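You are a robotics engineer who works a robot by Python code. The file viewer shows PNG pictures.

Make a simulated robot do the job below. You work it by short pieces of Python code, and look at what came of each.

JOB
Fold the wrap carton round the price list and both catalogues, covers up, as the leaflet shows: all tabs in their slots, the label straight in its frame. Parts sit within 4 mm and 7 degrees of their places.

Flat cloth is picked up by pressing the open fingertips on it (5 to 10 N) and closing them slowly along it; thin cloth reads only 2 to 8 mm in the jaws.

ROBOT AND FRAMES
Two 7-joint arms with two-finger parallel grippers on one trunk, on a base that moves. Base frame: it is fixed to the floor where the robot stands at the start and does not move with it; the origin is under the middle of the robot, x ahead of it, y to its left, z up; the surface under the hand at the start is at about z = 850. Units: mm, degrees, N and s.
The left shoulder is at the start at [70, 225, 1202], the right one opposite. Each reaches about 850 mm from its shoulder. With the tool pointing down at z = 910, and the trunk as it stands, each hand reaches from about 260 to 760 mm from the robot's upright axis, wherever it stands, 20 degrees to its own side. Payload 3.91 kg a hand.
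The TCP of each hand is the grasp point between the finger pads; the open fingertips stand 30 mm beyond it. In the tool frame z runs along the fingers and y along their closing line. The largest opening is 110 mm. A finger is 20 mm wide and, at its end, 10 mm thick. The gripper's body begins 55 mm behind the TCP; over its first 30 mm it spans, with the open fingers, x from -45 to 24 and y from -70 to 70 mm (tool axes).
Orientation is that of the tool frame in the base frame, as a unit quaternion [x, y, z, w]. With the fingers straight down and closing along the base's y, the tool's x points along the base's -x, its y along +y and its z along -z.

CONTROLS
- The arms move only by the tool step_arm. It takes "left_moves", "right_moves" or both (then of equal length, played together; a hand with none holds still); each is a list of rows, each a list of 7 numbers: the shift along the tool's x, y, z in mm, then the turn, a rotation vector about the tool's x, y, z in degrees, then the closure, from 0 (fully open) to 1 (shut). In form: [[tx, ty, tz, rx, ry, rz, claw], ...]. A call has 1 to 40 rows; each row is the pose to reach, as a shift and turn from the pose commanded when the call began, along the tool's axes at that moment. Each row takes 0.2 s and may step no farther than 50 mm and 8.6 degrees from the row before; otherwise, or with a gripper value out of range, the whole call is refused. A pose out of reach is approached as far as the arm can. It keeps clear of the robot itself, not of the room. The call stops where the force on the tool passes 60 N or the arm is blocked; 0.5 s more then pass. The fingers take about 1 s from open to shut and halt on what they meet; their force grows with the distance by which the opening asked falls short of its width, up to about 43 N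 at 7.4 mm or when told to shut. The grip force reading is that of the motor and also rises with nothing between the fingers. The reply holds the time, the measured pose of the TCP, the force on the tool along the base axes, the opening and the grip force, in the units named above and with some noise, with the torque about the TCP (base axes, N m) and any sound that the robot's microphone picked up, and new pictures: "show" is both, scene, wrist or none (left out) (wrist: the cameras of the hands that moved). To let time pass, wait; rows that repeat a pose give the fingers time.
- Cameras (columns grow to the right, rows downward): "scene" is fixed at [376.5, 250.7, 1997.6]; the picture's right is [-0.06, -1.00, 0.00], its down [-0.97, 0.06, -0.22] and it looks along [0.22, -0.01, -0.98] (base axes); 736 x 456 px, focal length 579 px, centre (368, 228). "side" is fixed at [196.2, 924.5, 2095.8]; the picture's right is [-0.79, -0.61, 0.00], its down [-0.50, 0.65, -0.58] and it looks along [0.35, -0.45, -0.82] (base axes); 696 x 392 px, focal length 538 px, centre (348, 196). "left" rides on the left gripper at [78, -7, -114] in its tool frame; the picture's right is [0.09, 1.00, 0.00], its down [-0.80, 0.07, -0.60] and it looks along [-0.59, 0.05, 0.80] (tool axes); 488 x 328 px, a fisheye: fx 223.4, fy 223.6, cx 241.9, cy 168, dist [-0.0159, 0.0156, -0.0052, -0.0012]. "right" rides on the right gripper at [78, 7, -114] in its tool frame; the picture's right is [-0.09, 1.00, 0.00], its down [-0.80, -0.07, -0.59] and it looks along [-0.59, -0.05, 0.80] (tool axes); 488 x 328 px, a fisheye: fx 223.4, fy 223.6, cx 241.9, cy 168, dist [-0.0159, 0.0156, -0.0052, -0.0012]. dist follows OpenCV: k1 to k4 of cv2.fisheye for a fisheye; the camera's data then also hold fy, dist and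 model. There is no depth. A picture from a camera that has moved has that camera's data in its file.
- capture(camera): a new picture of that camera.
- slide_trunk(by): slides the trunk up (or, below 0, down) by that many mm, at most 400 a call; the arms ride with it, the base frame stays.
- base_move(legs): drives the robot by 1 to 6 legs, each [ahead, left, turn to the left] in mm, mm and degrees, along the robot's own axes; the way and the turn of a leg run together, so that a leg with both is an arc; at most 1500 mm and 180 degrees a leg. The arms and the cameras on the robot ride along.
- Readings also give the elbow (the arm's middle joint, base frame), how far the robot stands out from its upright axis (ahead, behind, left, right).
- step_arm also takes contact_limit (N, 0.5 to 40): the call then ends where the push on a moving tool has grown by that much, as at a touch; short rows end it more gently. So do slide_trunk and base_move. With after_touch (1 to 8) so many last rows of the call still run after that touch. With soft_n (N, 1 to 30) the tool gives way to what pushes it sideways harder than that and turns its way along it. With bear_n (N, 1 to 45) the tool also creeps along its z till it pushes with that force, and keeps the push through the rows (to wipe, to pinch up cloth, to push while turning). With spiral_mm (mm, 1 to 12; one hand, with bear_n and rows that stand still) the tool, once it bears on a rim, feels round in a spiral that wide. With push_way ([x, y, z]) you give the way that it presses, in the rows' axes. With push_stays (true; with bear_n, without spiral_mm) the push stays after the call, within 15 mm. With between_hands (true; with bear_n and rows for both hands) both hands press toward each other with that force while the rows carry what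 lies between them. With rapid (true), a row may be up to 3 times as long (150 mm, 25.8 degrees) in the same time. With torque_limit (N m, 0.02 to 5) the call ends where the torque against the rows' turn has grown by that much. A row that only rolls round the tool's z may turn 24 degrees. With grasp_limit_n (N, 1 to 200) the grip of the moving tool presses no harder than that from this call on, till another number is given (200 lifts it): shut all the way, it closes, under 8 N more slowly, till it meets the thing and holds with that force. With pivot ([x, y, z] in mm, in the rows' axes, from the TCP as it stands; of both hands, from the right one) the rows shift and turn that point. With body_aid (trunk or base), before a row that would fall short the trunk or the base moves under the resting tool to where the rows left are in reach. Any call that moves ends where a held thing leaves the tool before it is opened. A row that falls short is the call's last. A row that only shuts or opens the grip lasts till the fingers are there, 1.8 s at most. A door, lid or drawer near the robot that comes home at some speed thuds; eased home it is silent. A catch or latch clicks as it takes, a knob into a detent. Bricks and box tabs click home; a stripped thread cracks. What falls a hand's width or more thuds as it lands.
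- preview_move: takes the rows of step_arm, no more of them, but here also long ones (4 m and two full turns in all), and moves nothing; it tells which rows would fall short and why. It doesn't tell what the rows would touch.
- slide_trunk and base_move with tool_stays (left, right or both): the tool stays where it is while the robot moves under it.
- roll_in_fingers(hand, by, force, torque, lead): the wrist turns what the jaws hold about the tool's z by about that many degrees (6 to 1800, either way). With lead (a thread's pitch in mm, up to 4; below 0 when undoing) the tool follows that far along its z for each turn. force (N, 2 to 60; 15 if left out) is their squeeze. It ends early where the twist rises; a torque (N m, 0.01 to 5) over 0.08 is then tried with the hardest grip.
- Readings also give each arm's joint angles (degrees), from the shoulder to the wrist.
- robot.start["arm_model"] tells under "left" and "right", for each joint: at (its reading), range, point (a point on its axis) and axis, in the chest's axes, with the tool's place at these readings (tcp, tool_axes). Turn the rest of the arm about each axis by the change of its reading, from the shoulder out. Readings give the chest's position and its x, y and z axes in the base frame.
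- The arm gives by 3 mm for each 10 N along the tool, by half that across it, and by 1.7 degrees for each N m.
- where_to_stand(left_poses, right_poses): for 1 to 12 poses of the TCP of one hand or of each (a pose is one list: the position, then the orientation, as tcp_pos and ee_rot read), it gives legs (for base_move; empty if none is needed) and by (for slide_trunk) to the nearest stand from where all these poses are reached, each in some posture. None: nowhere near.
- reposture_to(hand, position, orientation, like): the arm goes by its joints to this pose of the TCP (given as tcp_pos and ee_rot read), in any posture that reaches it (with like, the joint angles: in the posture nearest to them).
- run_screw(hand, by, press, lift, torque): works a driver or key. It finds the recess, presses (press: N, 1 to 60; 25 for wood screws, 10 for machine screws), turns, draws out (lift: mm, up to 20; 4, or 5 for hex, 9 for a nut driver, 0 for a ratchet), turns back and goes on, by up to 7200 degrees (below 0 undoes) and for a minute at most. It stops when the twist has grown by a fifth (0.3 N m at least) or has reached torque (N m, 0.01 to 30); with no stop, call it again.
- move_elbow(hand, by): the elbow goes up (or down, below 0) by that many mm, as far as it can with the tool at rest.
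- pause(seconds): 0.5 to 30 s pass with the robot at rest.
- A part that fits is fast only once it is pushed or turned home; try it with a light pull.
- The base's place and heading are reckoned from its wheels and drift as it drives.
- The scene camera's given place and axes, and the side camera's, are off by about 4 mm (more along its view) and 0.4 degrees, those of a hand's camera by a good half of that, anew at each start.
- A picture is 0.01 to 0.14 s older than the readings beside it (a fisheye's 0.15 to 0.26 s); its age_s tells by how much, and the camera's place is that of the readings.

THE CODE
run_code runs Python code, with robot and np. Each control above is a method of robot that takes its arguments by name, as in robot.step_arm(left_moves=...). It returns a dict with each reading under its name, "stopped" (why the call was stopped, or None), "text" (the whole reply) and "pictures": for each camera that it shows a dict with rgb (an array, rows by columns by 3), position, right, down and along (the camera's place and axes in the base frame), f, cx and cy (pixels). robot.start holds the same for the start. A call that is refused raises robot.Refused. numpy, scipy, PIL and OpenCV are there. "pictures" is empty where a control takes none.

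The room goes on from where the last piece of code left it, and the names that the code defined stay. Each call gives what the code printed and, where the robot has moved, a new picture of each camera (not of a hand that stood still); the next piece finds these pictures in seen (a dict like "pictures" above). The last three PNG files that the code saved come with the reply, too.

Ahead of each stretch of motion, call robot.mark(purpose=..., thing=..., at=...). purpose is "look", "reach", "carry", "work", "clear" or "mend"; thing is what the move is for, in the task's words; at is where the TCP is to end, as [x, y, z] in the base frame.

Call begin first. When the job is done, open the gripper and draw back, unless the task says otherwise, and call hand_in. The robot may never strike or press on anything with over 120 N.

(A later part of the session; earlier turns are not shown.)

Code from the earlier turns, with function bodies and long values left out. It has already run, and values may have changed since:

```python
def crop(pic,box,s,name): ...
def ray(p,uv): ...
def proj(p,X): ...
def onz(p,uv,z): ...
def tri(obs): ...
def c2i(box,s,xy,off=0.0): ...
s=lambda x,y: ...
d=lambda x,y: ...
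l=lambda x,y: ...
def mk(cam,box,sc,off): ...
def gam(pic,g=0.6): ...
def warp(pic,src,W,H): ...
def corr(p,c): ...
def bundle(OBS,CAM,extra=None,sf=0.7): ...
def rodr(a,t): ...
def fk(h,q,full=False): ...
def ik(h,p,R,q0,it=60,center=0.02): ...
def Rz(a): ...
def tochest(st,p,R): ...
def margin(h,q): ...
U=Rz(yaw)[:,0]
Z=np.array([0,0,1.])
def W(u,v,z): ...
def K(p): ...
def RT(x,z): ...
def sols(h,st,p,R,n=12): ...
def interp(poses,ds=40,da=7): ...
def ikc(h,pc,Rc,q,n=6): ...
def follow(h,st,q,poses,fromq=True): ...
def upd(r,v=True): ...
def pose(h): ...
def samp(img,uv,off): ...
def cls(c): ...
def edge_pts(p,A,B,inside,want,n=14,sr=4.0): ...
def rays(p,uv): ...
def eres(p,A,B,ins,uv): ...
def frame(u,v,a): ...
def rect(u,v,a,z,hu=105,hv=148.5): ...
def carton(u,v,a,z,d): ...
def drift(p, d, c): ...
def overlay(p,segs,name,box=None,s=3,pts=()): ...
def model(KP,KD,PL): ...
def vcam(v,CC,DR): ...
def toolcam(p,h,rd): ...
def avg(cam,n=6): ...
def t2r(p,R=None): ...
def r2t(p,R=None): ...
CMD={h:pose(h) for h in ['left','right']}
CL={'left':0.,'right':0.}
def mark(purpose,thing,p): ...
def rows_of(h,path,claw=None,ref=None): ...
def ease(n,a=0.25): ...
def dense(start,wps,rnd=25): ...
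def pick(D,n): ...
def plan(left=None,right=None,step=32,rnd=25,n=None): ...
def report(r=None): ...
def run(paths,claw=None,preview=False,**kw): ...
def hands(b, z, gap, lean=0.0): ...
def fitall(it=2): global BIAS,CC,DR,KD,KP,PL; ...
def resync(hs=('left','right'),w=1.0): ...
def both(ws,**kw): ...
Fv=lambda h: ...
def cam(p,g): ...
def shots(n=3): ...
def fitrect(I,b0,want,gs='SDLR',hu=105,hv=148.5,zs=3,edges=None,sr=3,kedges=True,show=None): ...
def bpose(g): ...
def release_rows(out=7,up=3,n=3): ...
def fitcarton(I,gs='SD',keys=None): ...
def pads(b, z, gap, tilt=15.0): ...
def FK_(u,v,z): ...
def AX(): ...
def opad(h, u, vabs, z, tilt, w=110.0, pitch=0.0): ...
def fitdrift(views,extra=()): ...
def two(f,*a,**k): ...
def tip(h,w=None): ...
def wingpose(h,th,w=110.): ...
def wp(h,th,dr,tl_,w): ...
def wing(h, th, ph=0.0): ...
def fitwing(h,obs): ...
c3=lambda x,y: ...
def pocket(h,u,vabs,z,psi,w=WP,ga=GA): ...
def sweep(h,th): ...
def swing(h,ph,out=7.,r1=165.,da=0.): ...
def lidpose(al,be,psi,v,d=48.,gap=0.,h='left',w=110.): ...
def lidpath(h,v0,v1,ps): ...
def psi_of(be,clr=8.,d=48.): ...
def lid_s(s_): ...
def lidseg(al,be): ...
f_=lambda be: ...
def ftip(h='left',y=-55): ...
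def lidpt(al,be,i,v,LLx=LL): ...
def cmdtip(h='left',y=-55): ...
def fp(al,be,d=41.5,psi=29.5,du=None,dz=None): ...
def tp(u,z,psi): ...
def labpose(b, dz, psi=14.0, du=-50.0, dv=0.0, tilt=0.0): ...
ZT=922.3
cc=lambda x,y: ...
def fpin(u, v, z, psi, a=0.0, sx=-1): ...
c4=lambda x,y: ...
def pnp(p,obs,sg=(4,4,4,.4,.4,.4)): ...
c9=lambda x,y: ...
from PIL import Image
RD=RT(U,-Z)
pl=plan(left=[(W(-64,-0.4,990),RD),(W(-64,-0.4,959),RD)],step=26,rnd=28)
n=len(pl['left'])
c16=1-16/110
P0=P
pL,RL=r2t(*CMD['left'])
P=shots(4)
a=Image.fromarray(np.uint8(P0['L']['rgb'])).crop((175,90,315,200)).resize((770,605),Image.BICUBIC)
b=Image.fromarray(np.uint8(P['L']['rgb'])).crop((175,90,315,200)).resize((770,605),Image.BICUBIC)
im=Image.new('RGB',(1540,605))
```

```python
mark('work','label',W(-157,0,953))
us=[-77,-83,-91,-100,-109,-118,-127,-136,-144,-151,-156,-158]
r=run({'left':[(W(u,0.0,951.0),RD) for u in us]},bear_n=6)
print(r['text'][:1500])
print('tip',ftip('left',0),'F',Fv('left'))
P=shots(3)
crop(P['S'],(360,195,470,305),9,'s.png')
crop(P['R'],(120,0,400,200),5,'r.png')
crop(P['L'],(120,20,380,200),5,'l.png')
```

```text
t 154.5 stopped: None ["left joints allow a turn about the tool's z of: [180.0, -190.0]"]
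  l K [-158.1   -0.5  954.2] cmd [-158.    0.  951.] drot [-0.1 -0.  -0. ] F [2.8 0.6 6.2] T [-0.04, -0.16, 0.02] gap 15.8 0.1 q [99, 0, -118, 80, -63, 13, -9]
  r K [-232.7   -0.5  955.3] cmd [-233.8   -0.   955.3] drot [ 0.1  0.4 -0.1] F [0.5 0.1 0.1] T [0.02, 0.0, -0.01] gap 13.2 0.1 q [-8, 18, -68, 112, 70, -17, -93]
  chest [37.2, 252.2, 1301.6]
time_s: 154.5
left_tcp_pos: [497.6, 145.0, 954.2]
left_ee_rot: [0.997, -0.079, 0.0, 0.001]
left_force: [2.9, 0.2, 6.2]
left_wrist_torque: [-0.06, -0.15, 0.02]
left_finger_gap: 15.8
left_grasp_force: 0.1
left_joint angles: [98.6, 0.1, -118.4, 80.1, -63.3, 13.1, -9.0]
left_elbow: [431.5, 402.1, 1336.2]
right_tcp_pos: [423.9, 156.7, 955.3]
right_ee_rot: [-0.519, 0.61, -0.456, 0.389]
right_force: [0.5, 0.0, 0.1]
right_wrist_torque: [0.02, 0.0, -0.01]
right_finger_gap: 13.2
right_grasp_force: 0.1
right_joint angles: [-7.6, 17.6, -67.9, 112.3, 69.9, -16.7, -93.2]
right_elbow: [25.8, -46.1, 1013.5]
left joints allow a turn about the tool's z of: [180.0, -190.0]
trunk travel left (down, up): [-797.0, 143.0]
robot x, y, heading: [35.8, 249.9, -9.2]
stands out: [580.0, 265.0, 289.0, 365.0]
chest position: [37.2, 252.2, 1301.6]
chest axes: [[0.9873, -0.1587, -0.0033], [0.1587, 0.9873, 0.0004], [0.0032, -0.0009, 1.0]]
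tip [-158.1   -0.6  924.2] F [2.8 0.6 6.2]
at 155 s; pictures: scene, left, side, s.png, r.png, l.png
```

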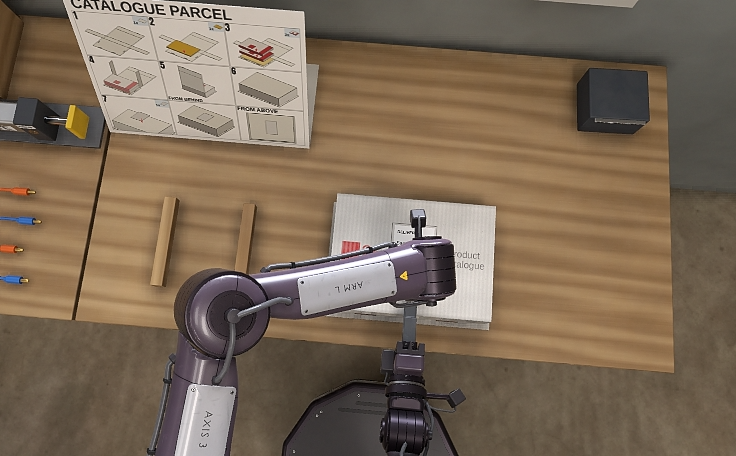

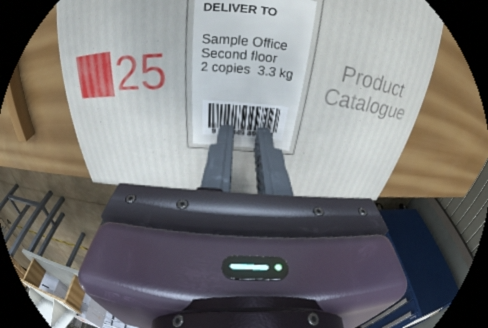

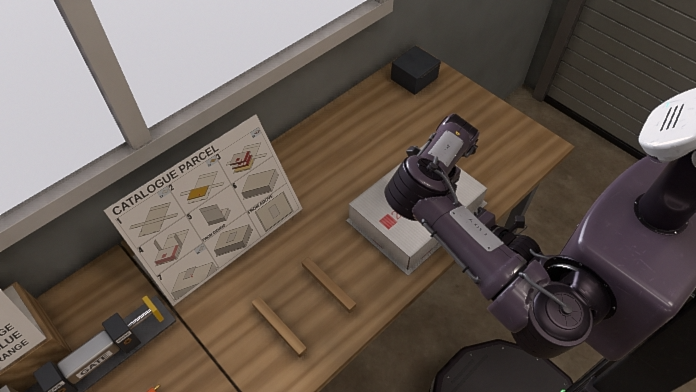

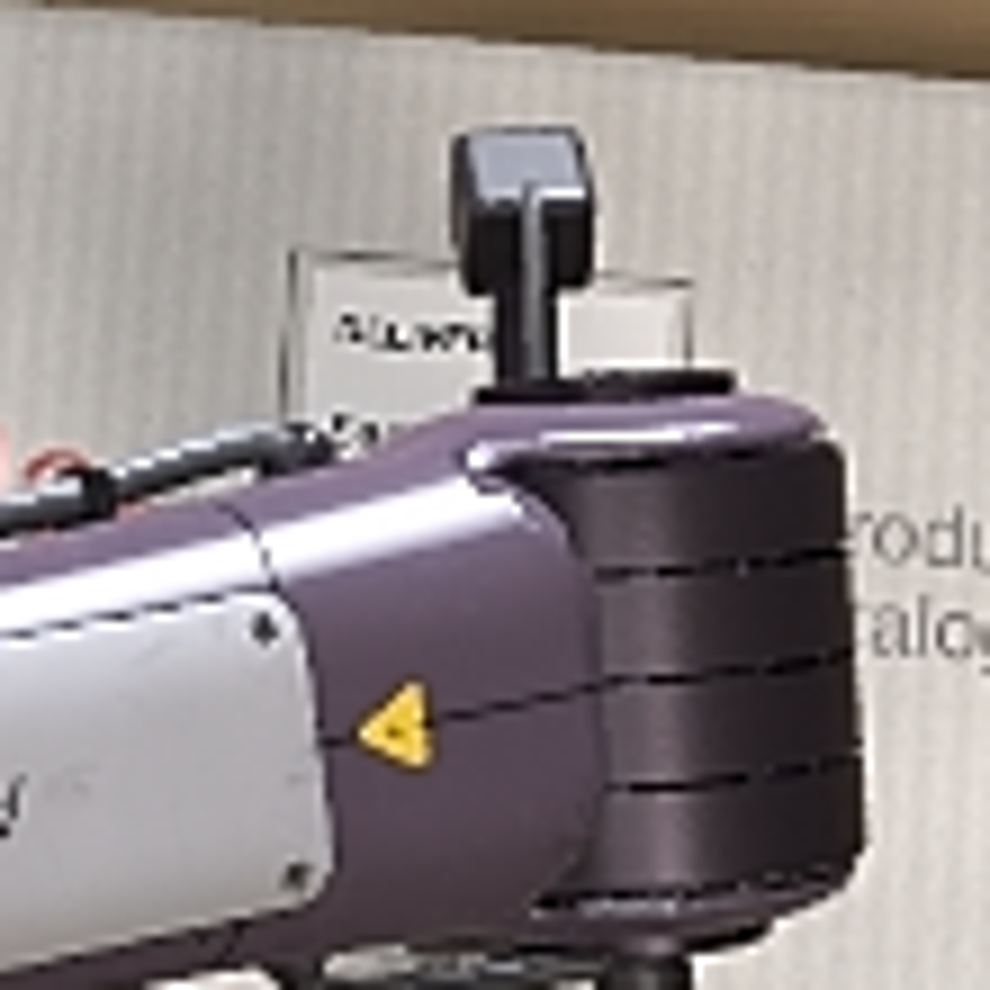

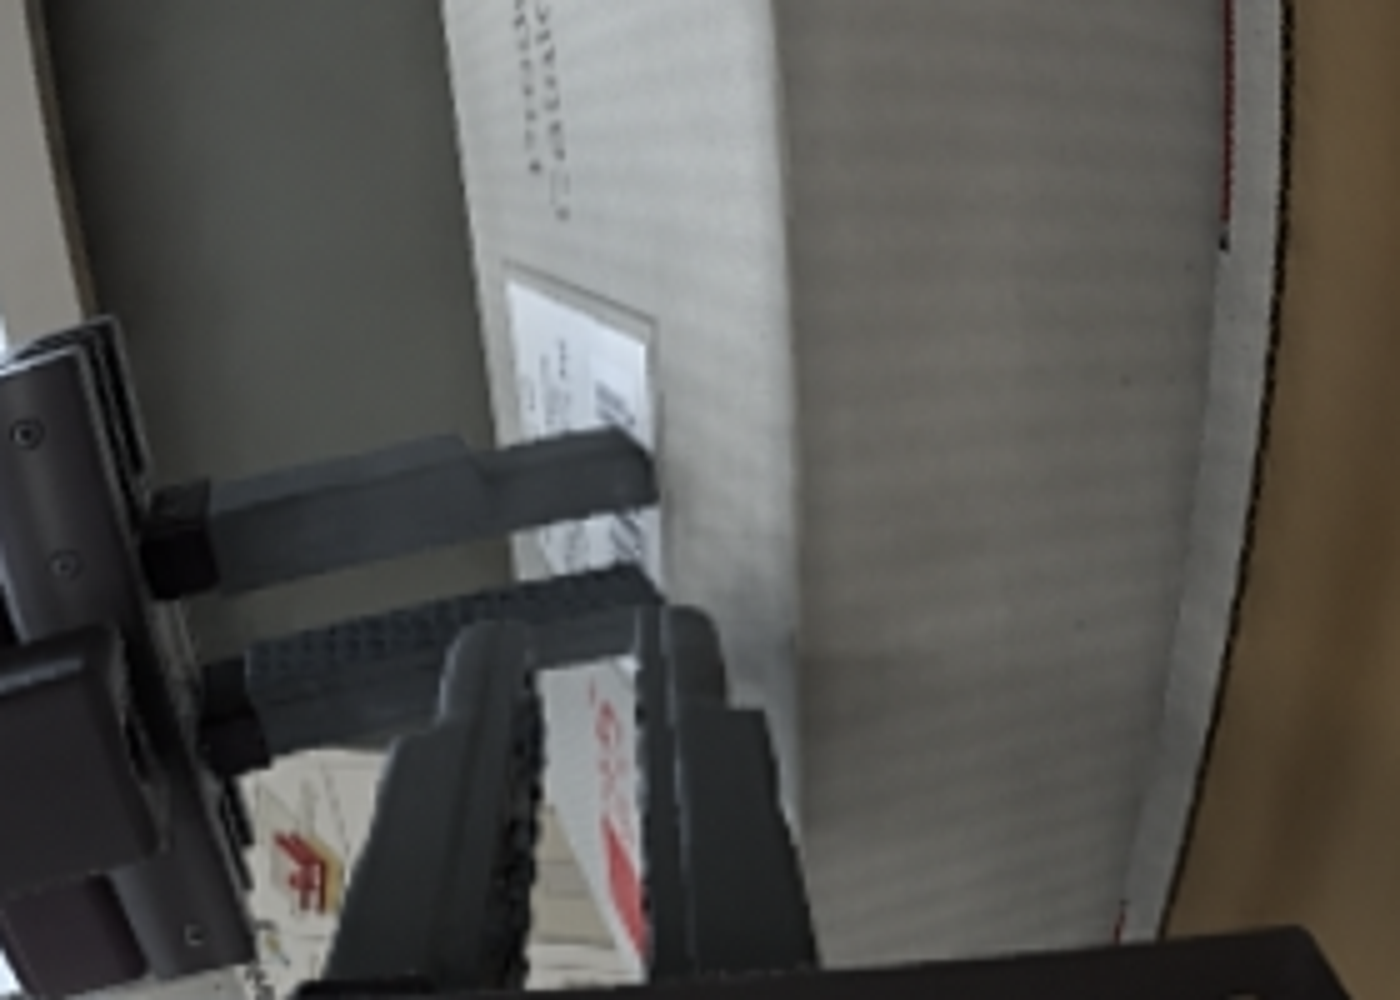

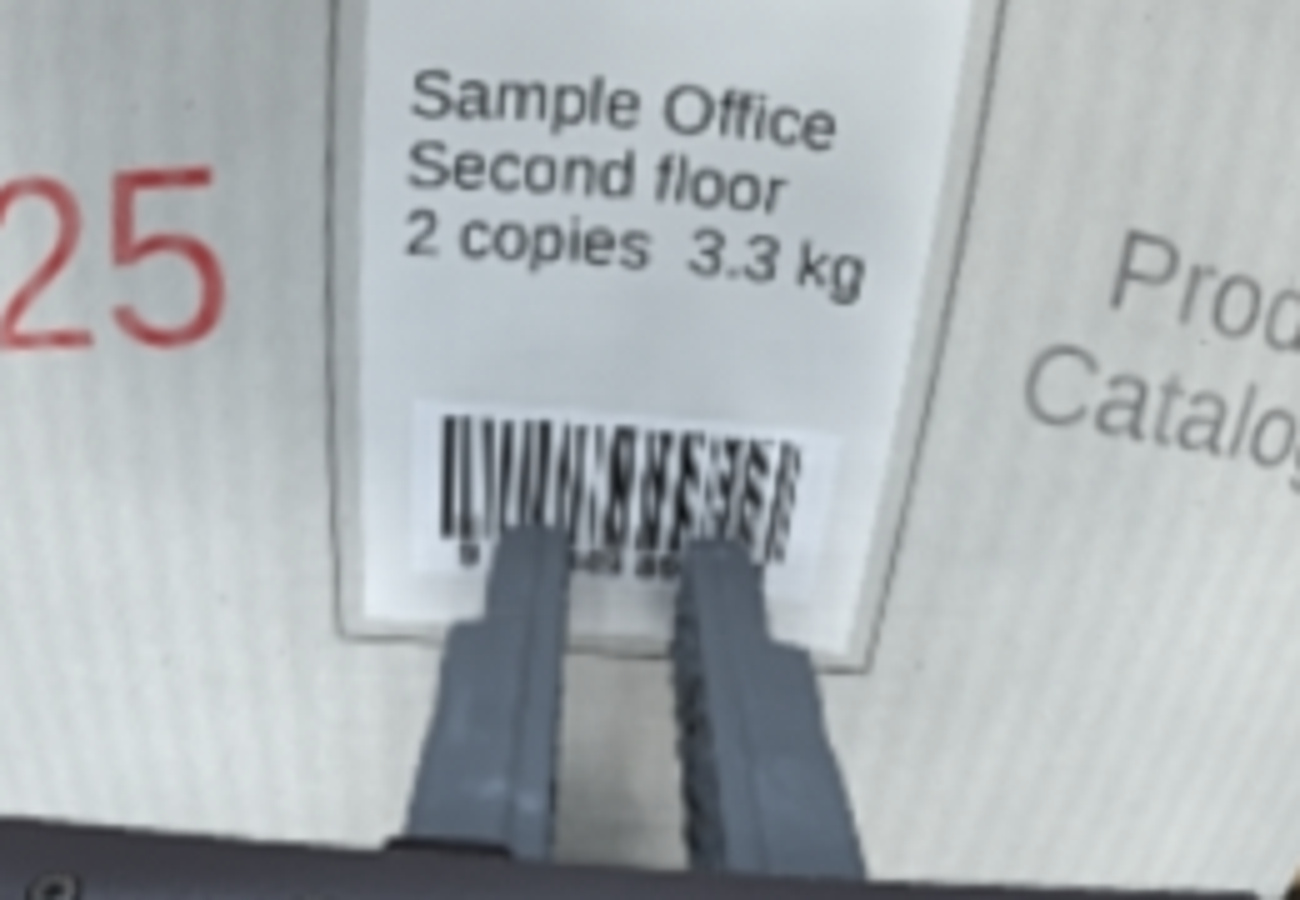

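```python
mark('work','label',W(-61,0,953))
us=[-157.5,-157,-156,-154,-150,-143,-134,-124,-114,-104,-94,-84,-75,-68,-63,-60.5]
op=[30,46,59]+[59]*13
r=run({'left':[(W(u,0.0,951.0),RD) for u in us]},claw={'left':[1-o/110 for o in op]},bear_n=6)
print('tip',ftip('left',0),'F',Fv('left'))
P=shots(3)
crop(P['S'],(360,195,470,305),9,'s.png')
crop(P['R'],(120,0,400,200),5,'r.png')
crop(P['L'],(120,20,380,200),5,'l.png')
# candidate ways out for both hands
pl=plan(left=[(W(-60,0,1000),RD),(W(-40,290,1050),RD)],step=40,rnd=30)
run(pl,preview=True)
for tgt in (fpin(-150,-270,1030,55),fpin(-110,-290,1020,50),fpin(-170,-260,1040,74)):
    pr=plan(right=[fpin(-200,-15,1000,72),tgt],step=40,rnd=30)
    run(pr,preview=True)
```

```text
t 158.8 stopped: None ["left joints allow a turn about the tool's z of: [160.0, -220.0]"]
  l K [-60.7  -1.4 953. ] cmd [-60.5   0.  951. ] drot [ 0.1  0.4 -0. ] F [-3.   0.2  6.4] T [0.02, 0.02, -0.01] gap 58.9 0.0 q [95, -12, -127, 48, -63, 28, -25]
  r K [-233.    -0.7  955.4] cmd [-233.8   -0.   955.3] drot [ 0.1  0.3 -0.1] F [-0.6 -0.5 -0.9] T [-0.04, -0.02, 0.03] gap 13.2 0.1 q [-8, 18, -68, 112, 70, -17, -93]
  chest [36.4, 252.6, 1302.7]
tip [-60.8  -1.4 923. ] F [-3.   0.2  6.4]
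every row is in reach
every row is in reach
every row is in reach
every row is in reach
at 159 s; pictures: scene, left, side, s.png, r.png, l.png
```

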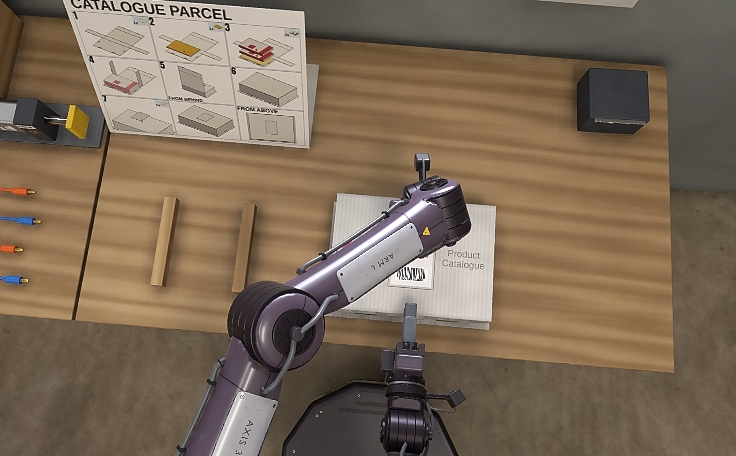

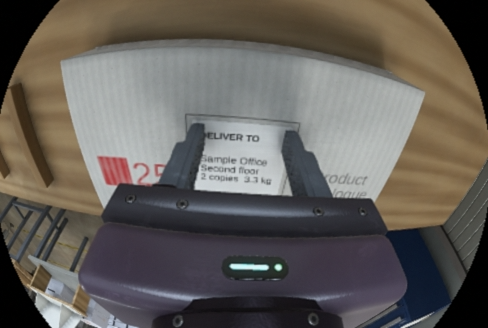

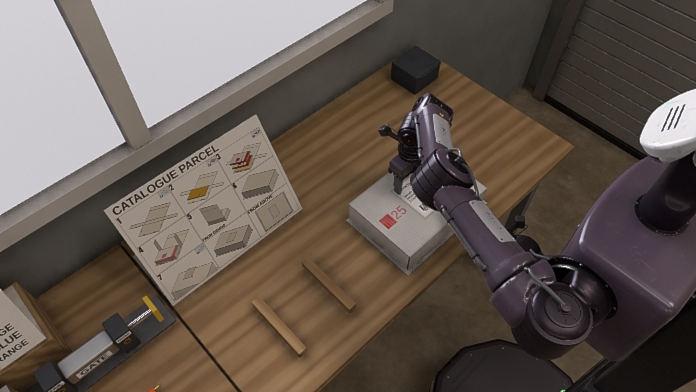

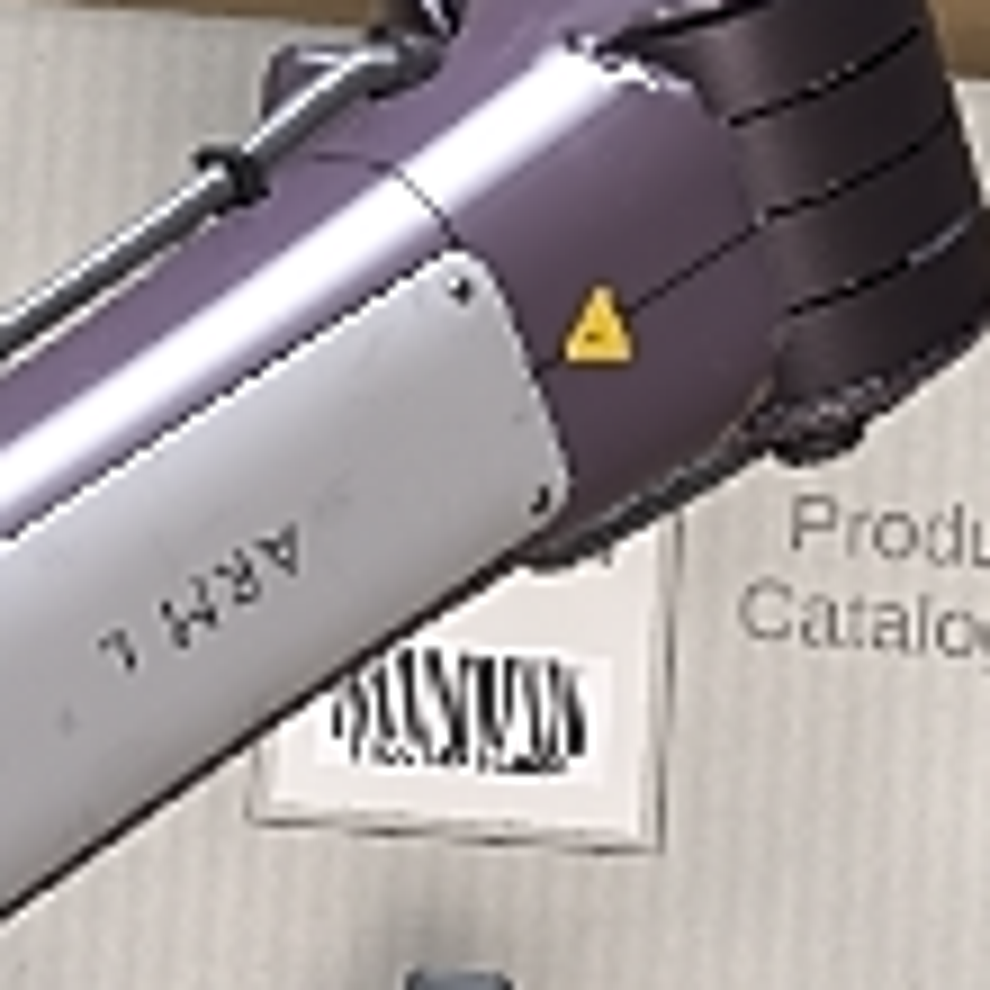

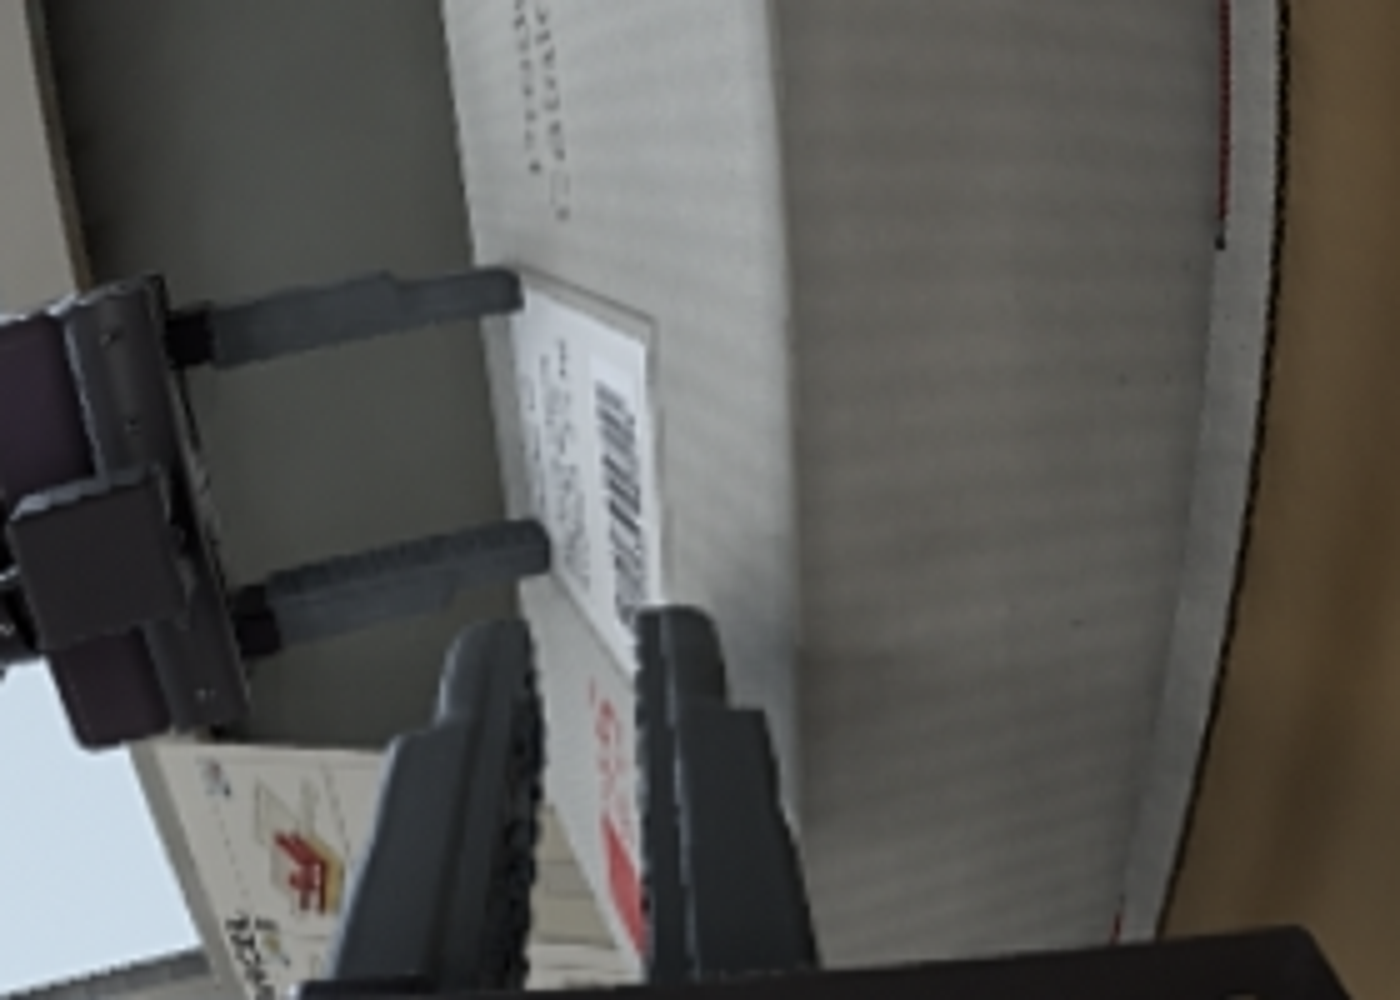

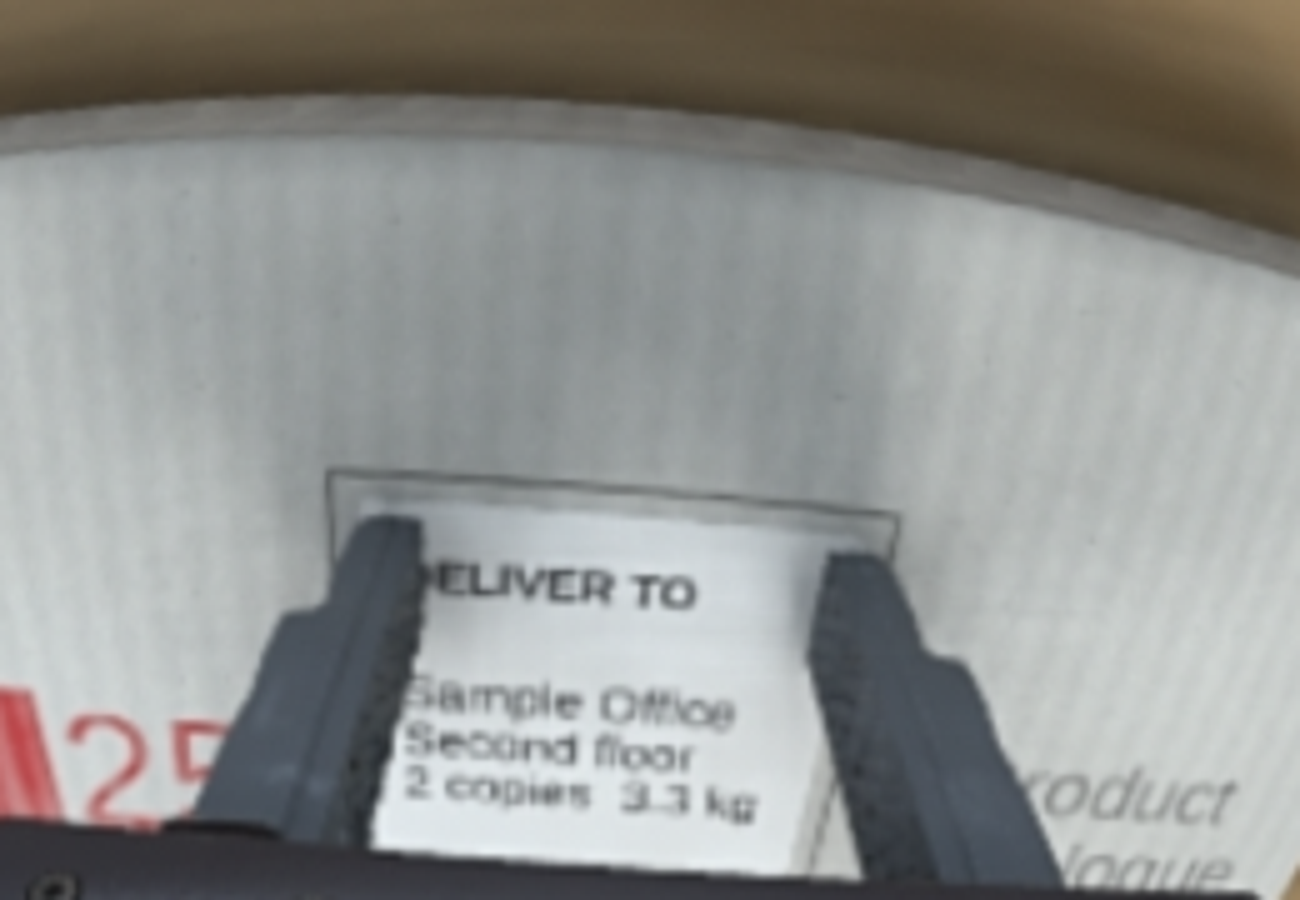

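```python
mark('clear','label',W(-75,265,1030))
pl=plan(left=[(W(-60.5,0,1000),RD),(W(-75,265,1030),RD)],right=[fpin(-200,-25,1000,74),fpin(-170,-250,1025,72)],step=30,rnd=30)
n=len(pl['left']); print(n,[K(p[0]).round().tolist() for p in pl['right']])
cl=[CL['left']]*3+list(np.linspace(CL['left'],0,n-5))+[0,0]
cr=[CL['right']]*4+list(np.linspace(CL['right'],0,n-6))+[0,0]
pv=run(pl,claw={'left':cl,'right':cr},preview=True)
if 'every row is in reach' in pv['text']:
    r=run(pl,claw={'left':cl,'right':cr})
P=shots(5)
crop(P['S'],(310,180,510,345),6,'s.png')
Image.fromarray(np.uint8(P['R']['rgb'])).resize((1464,984),Image.LANCZOS).save('r.png')
Image.fromarray(np.uint8(P['L']['rgb'])).resize((1464,984),Image.LANCZOS).save('l.png')
```

```text
11 [[-233.0, -4.0, 964.0], [-231.0, -13.0, 983.0], [-228.0, -32.0, 1004.0], [-224.0, -61.0, 1012.0], [-220.0, -93.0, 1016.0], [-215.0, -125.0, 1020.0], [-211.0, -157.0, 1023.0], [-207.0, -188.0, 1027.0], [-203.0, -219.0, 1031.0], [-200.0, -241.0, 1033.0], [-199.0, -250.0, 1034.0]]
every row is in reach
t 161.5 stopped: None ["left joints allow a turn about the tool's z of: [140.0, -220.0]", "right joints allow a turn about the tool's z of: [220.0, -130.0]"]
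  l K [ -75.4  264.6 1029.8] cmd [ -75.  265. 1030.] drot [-0.1  0.1 -0. ] F [ 0.4 -0.  -0.2] T [0.02, -0.06, 0.0] gap 109.8 0.1 q [111, 33, -126, 83, -68, 20, -42]
  r K [-197.6 -251.1 1033.6] cmd [-198.5 -250.  1034.3] drot [ 0.2  0.1 -0.1] F [-0.2  0.4  0. ] T [0.03, -0.02, 0.02] gap 109.8 0.1 q [-22, 81, -37, 136, 51, -32, -42]
  chest [37.0, 252.4, 1303.7]
at 162 s; pictures: scene, right, left, side, s.png, r.png, l.png
```

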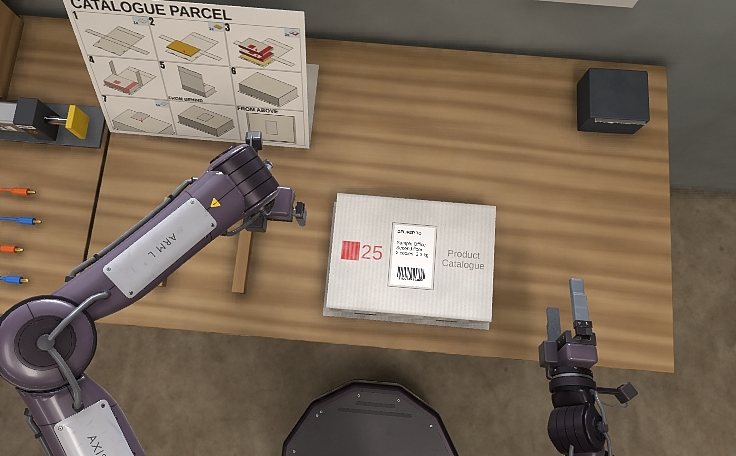

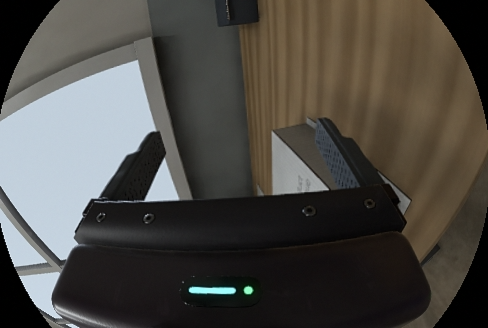

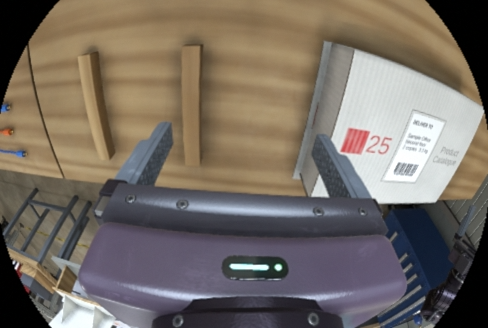

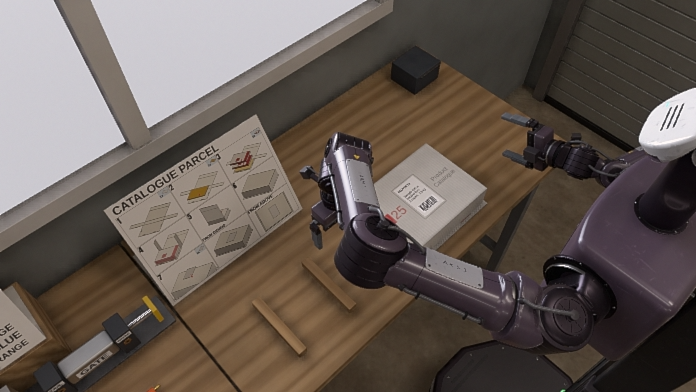

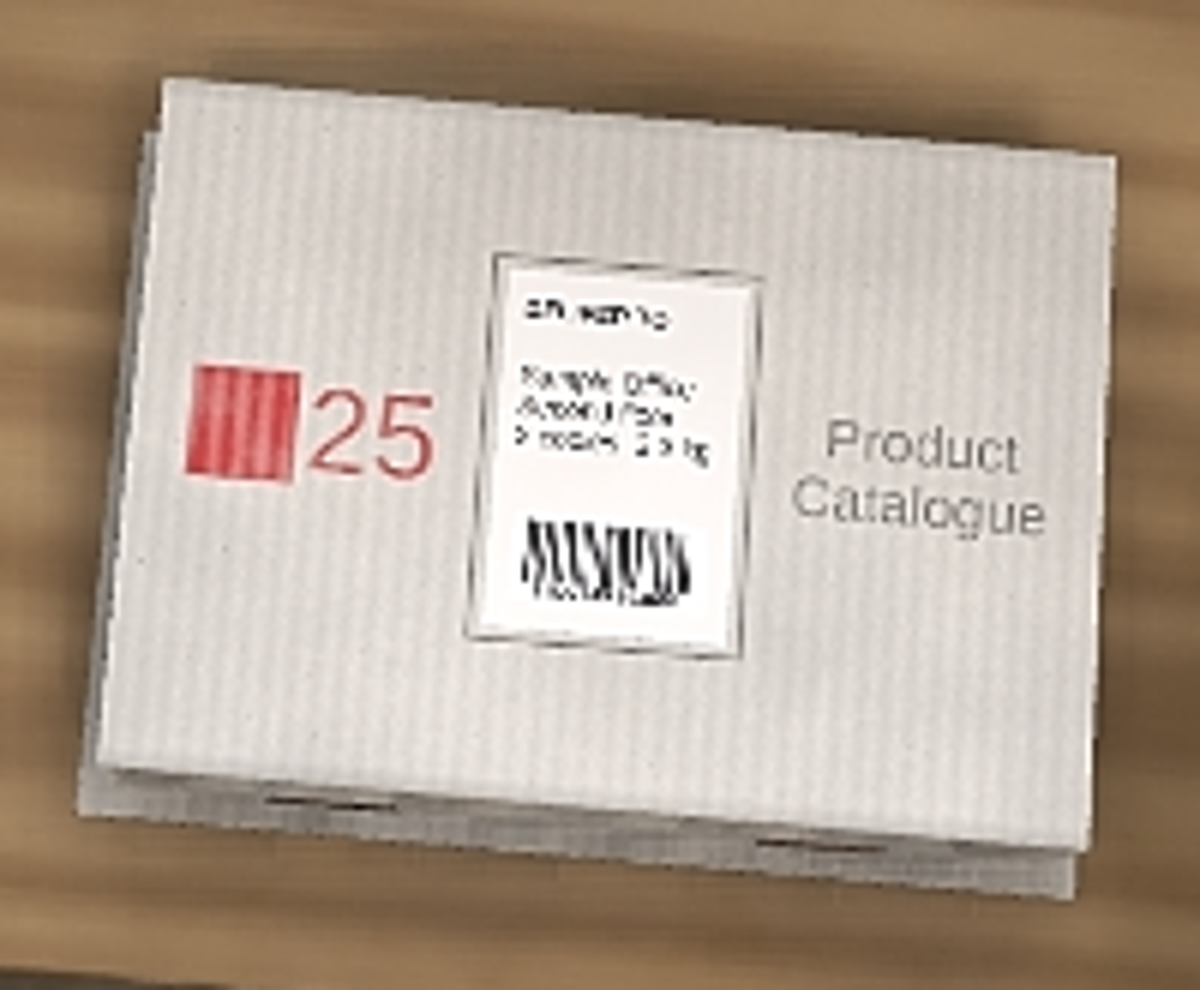

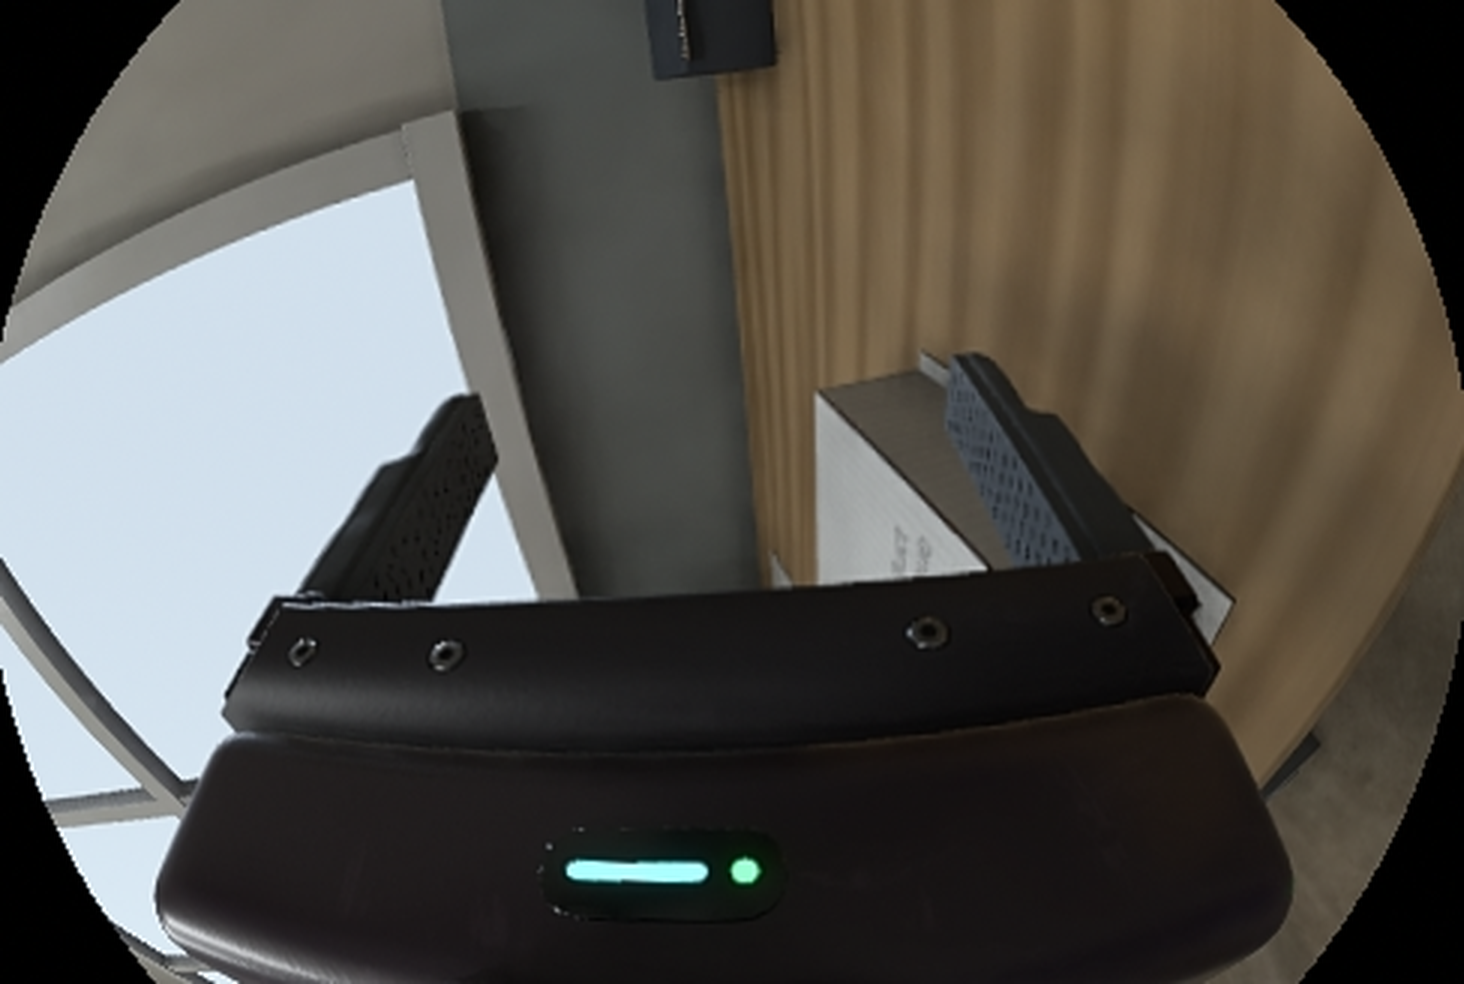

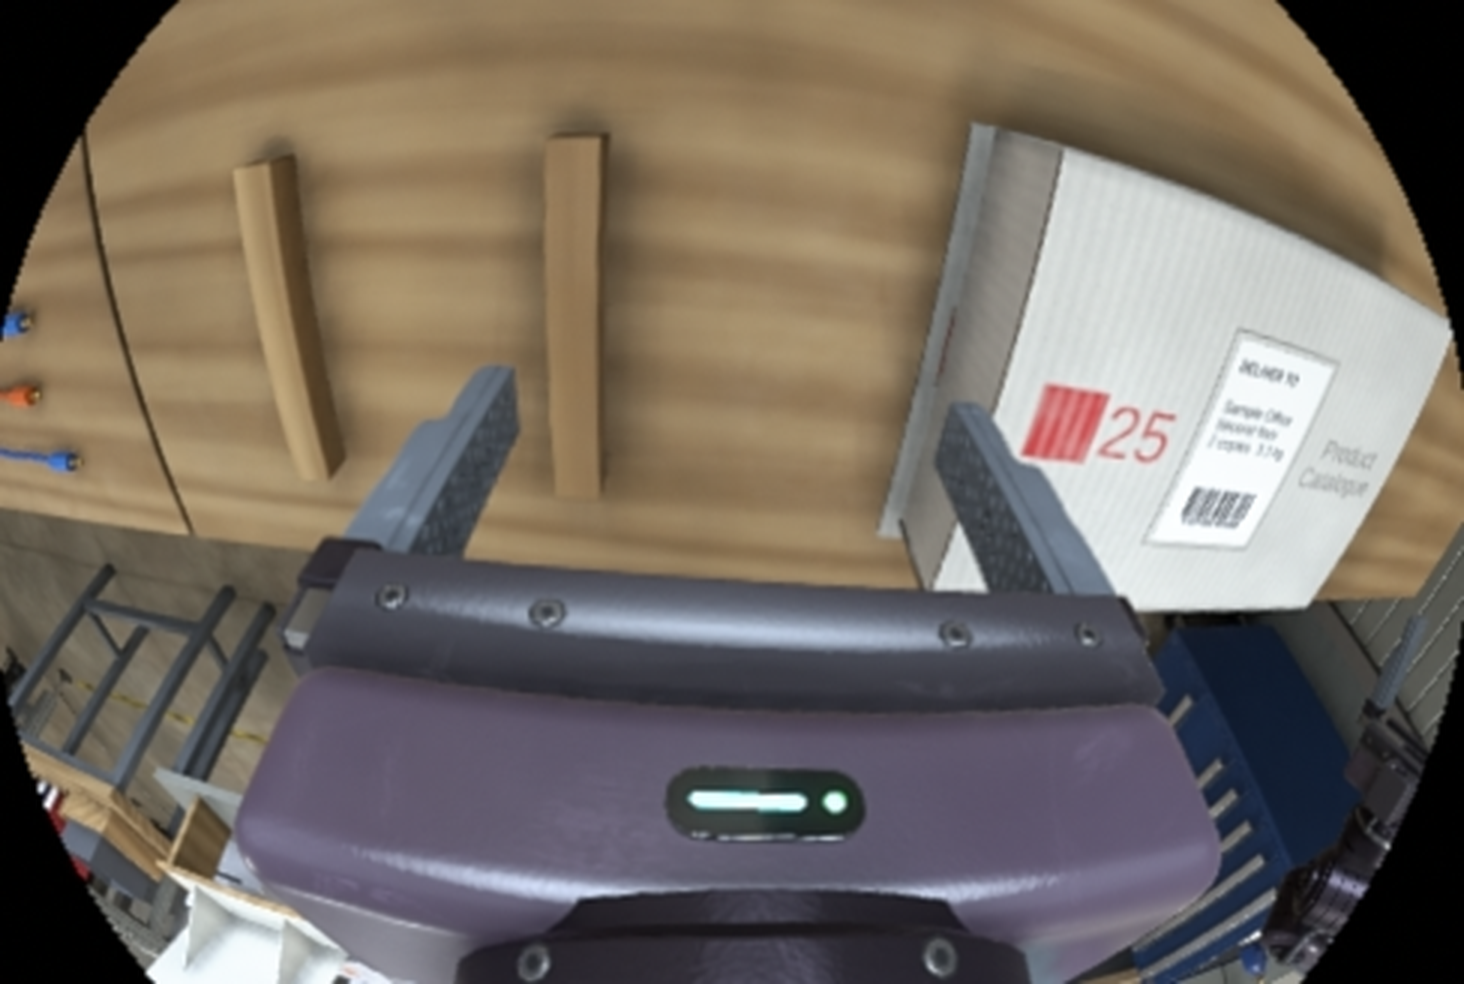

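```python
S=P['S']
def k6(x,y,z): return K(onz(S,c2i((310,180),6,(x,y)),z))
try:
    fr=np.array([k6(x,y,ZT) for x,y in [(497,254),(763,277),(739,657),(468,635)]])
    lb=np.array([k6(x,y,ZT+0.5) for x,y in [(510,267),(749,286),(727,647),(482,626)]])
    def cy(q):
        c=q.mean(0); d=(q[0]-q[3])+(q[1]-q[2]); return c[:2].round(1),round(np.degrees(np.arctan2(d[1],d[0])),2)
    print('frame',cy(fr),'label',cy(lb)); print(fr,lb)
except Exception as e: print(e)
a=Image.fromarray(robot.start['pictures']['scene']['rgb']); b=Image.fromarray(np.uint8(S['rgb']))
im=Image.new('RGB',(736,912)); im.paste(a,(0,0)); im.paste(b,(0,456)); im.resize((1104,1368),Image.LANCZOS).save('cmp.png')
crop(P['L'],(280,30,460,210),7,'l.png')
```

```text
frame (array([-108.4,   -0.7]), np.float64(0.08)) label (array([-108.8,   -0.7]), np.float64(0.09))
[[ -47.6   41.8  922.3]
 [ -47.7  -42.9  922.3]
 [-168.9  -42.9  922.3]
 [-169.4   41.3  922.3]] [[ -51.6   37.3  922.8]
 [ -51.2  -38.6  922.8]
 [-166.2  -38.9  922.8]
 [-166.3   37.3  922.8]]
at 162 s; pictures: cmp.png, l.png
```

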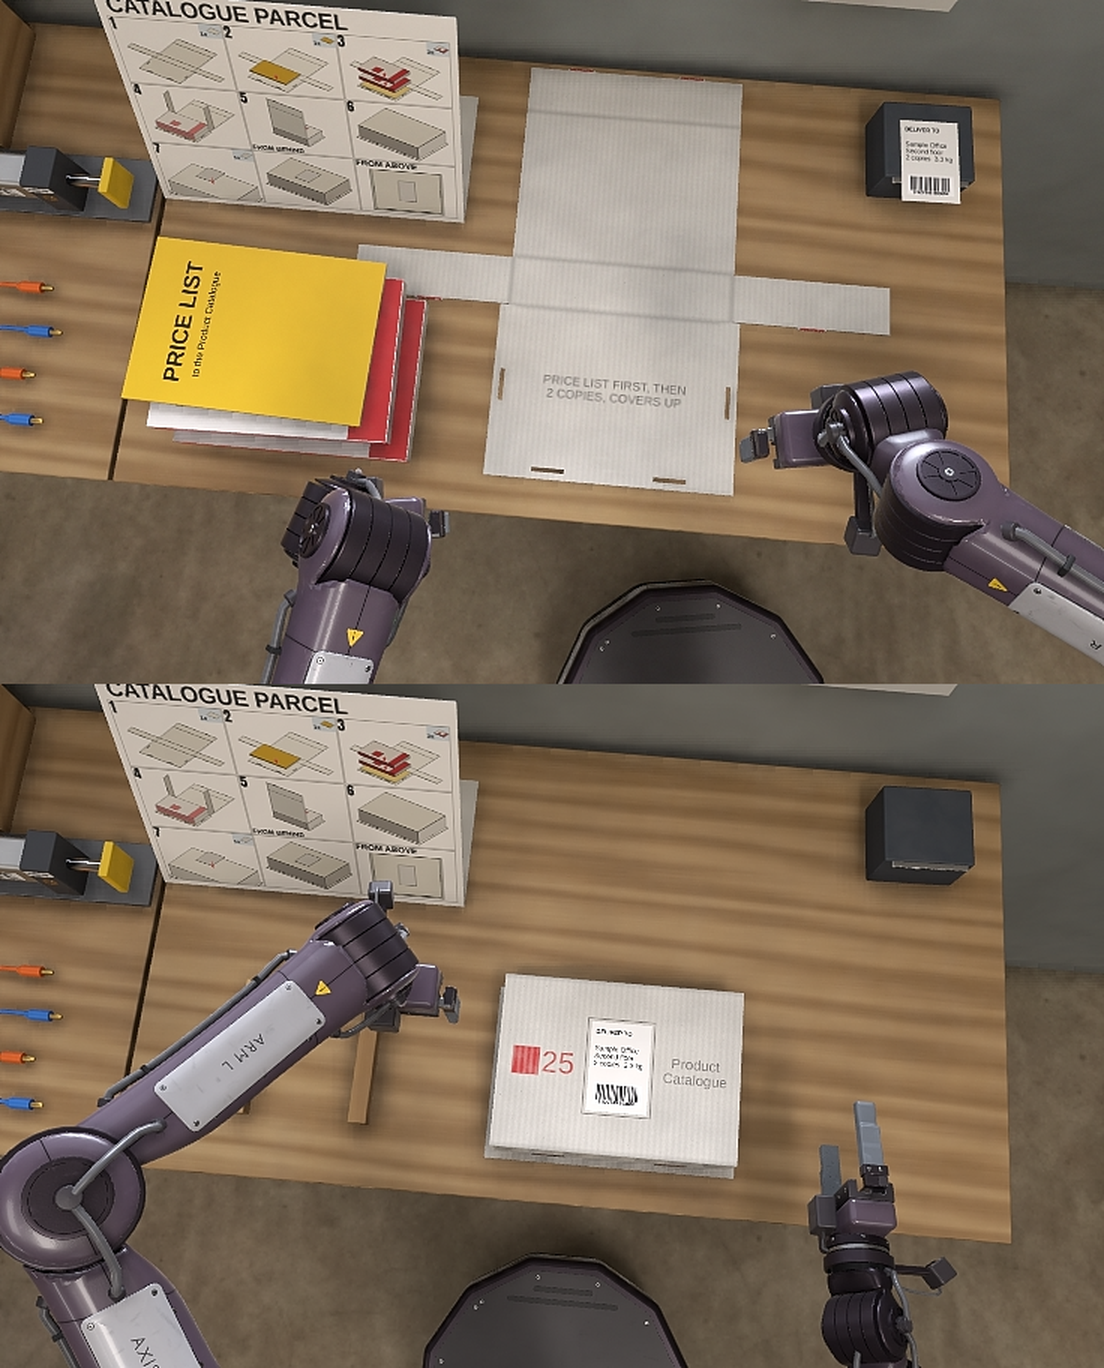

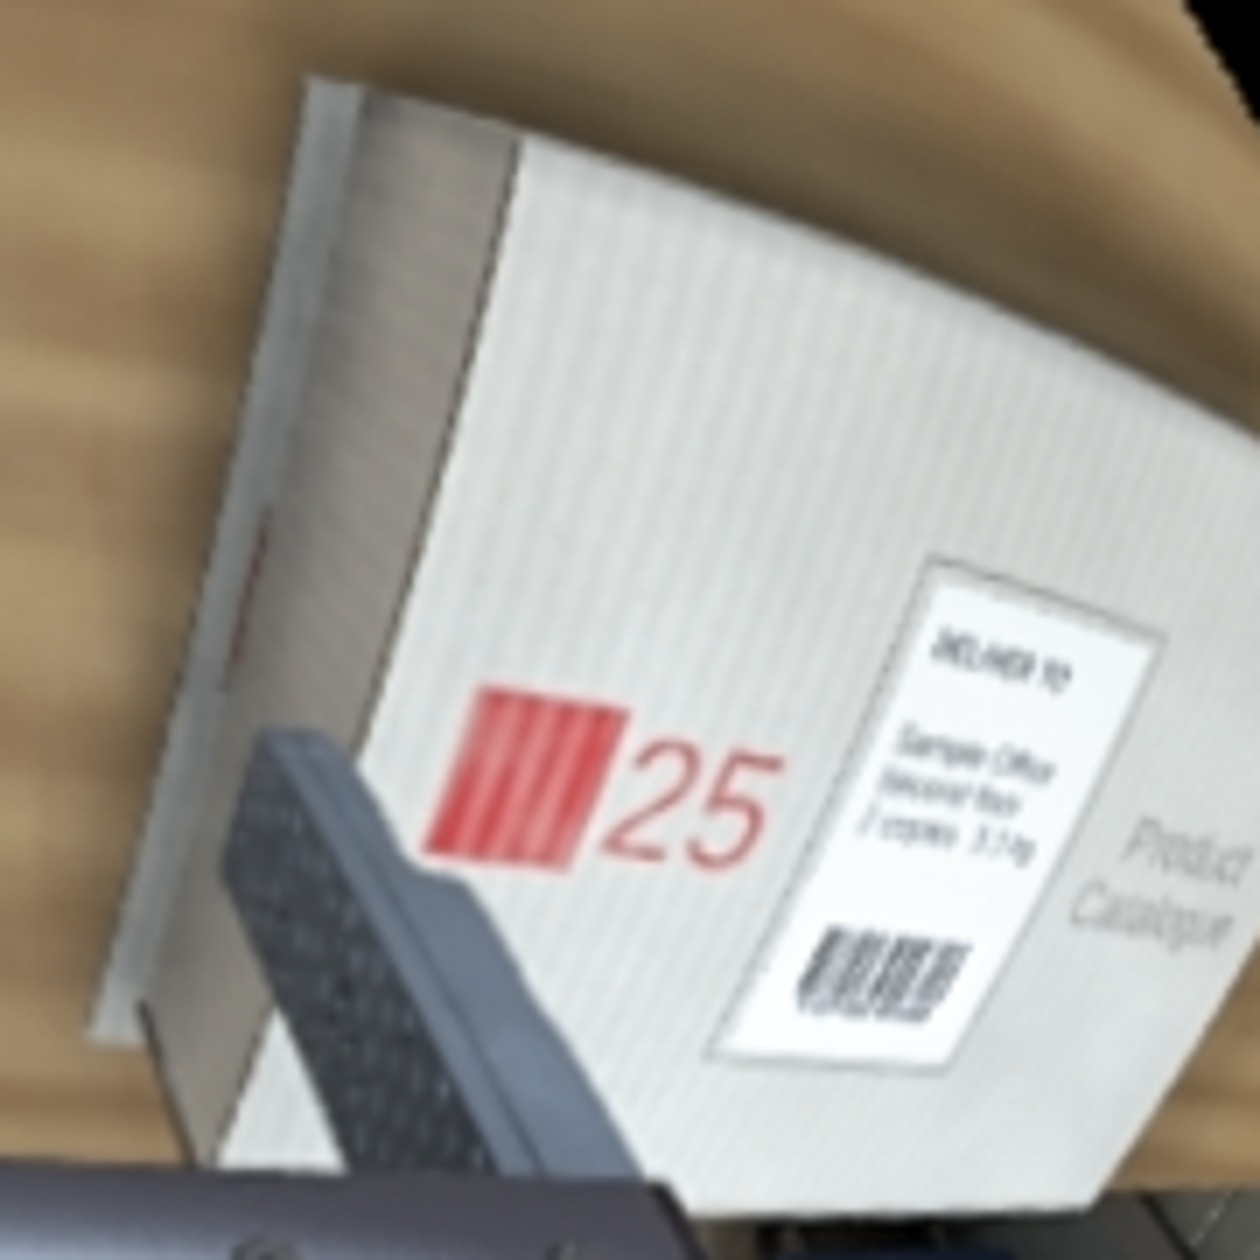

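Request:
hand_in()

```text
Handed in.
```

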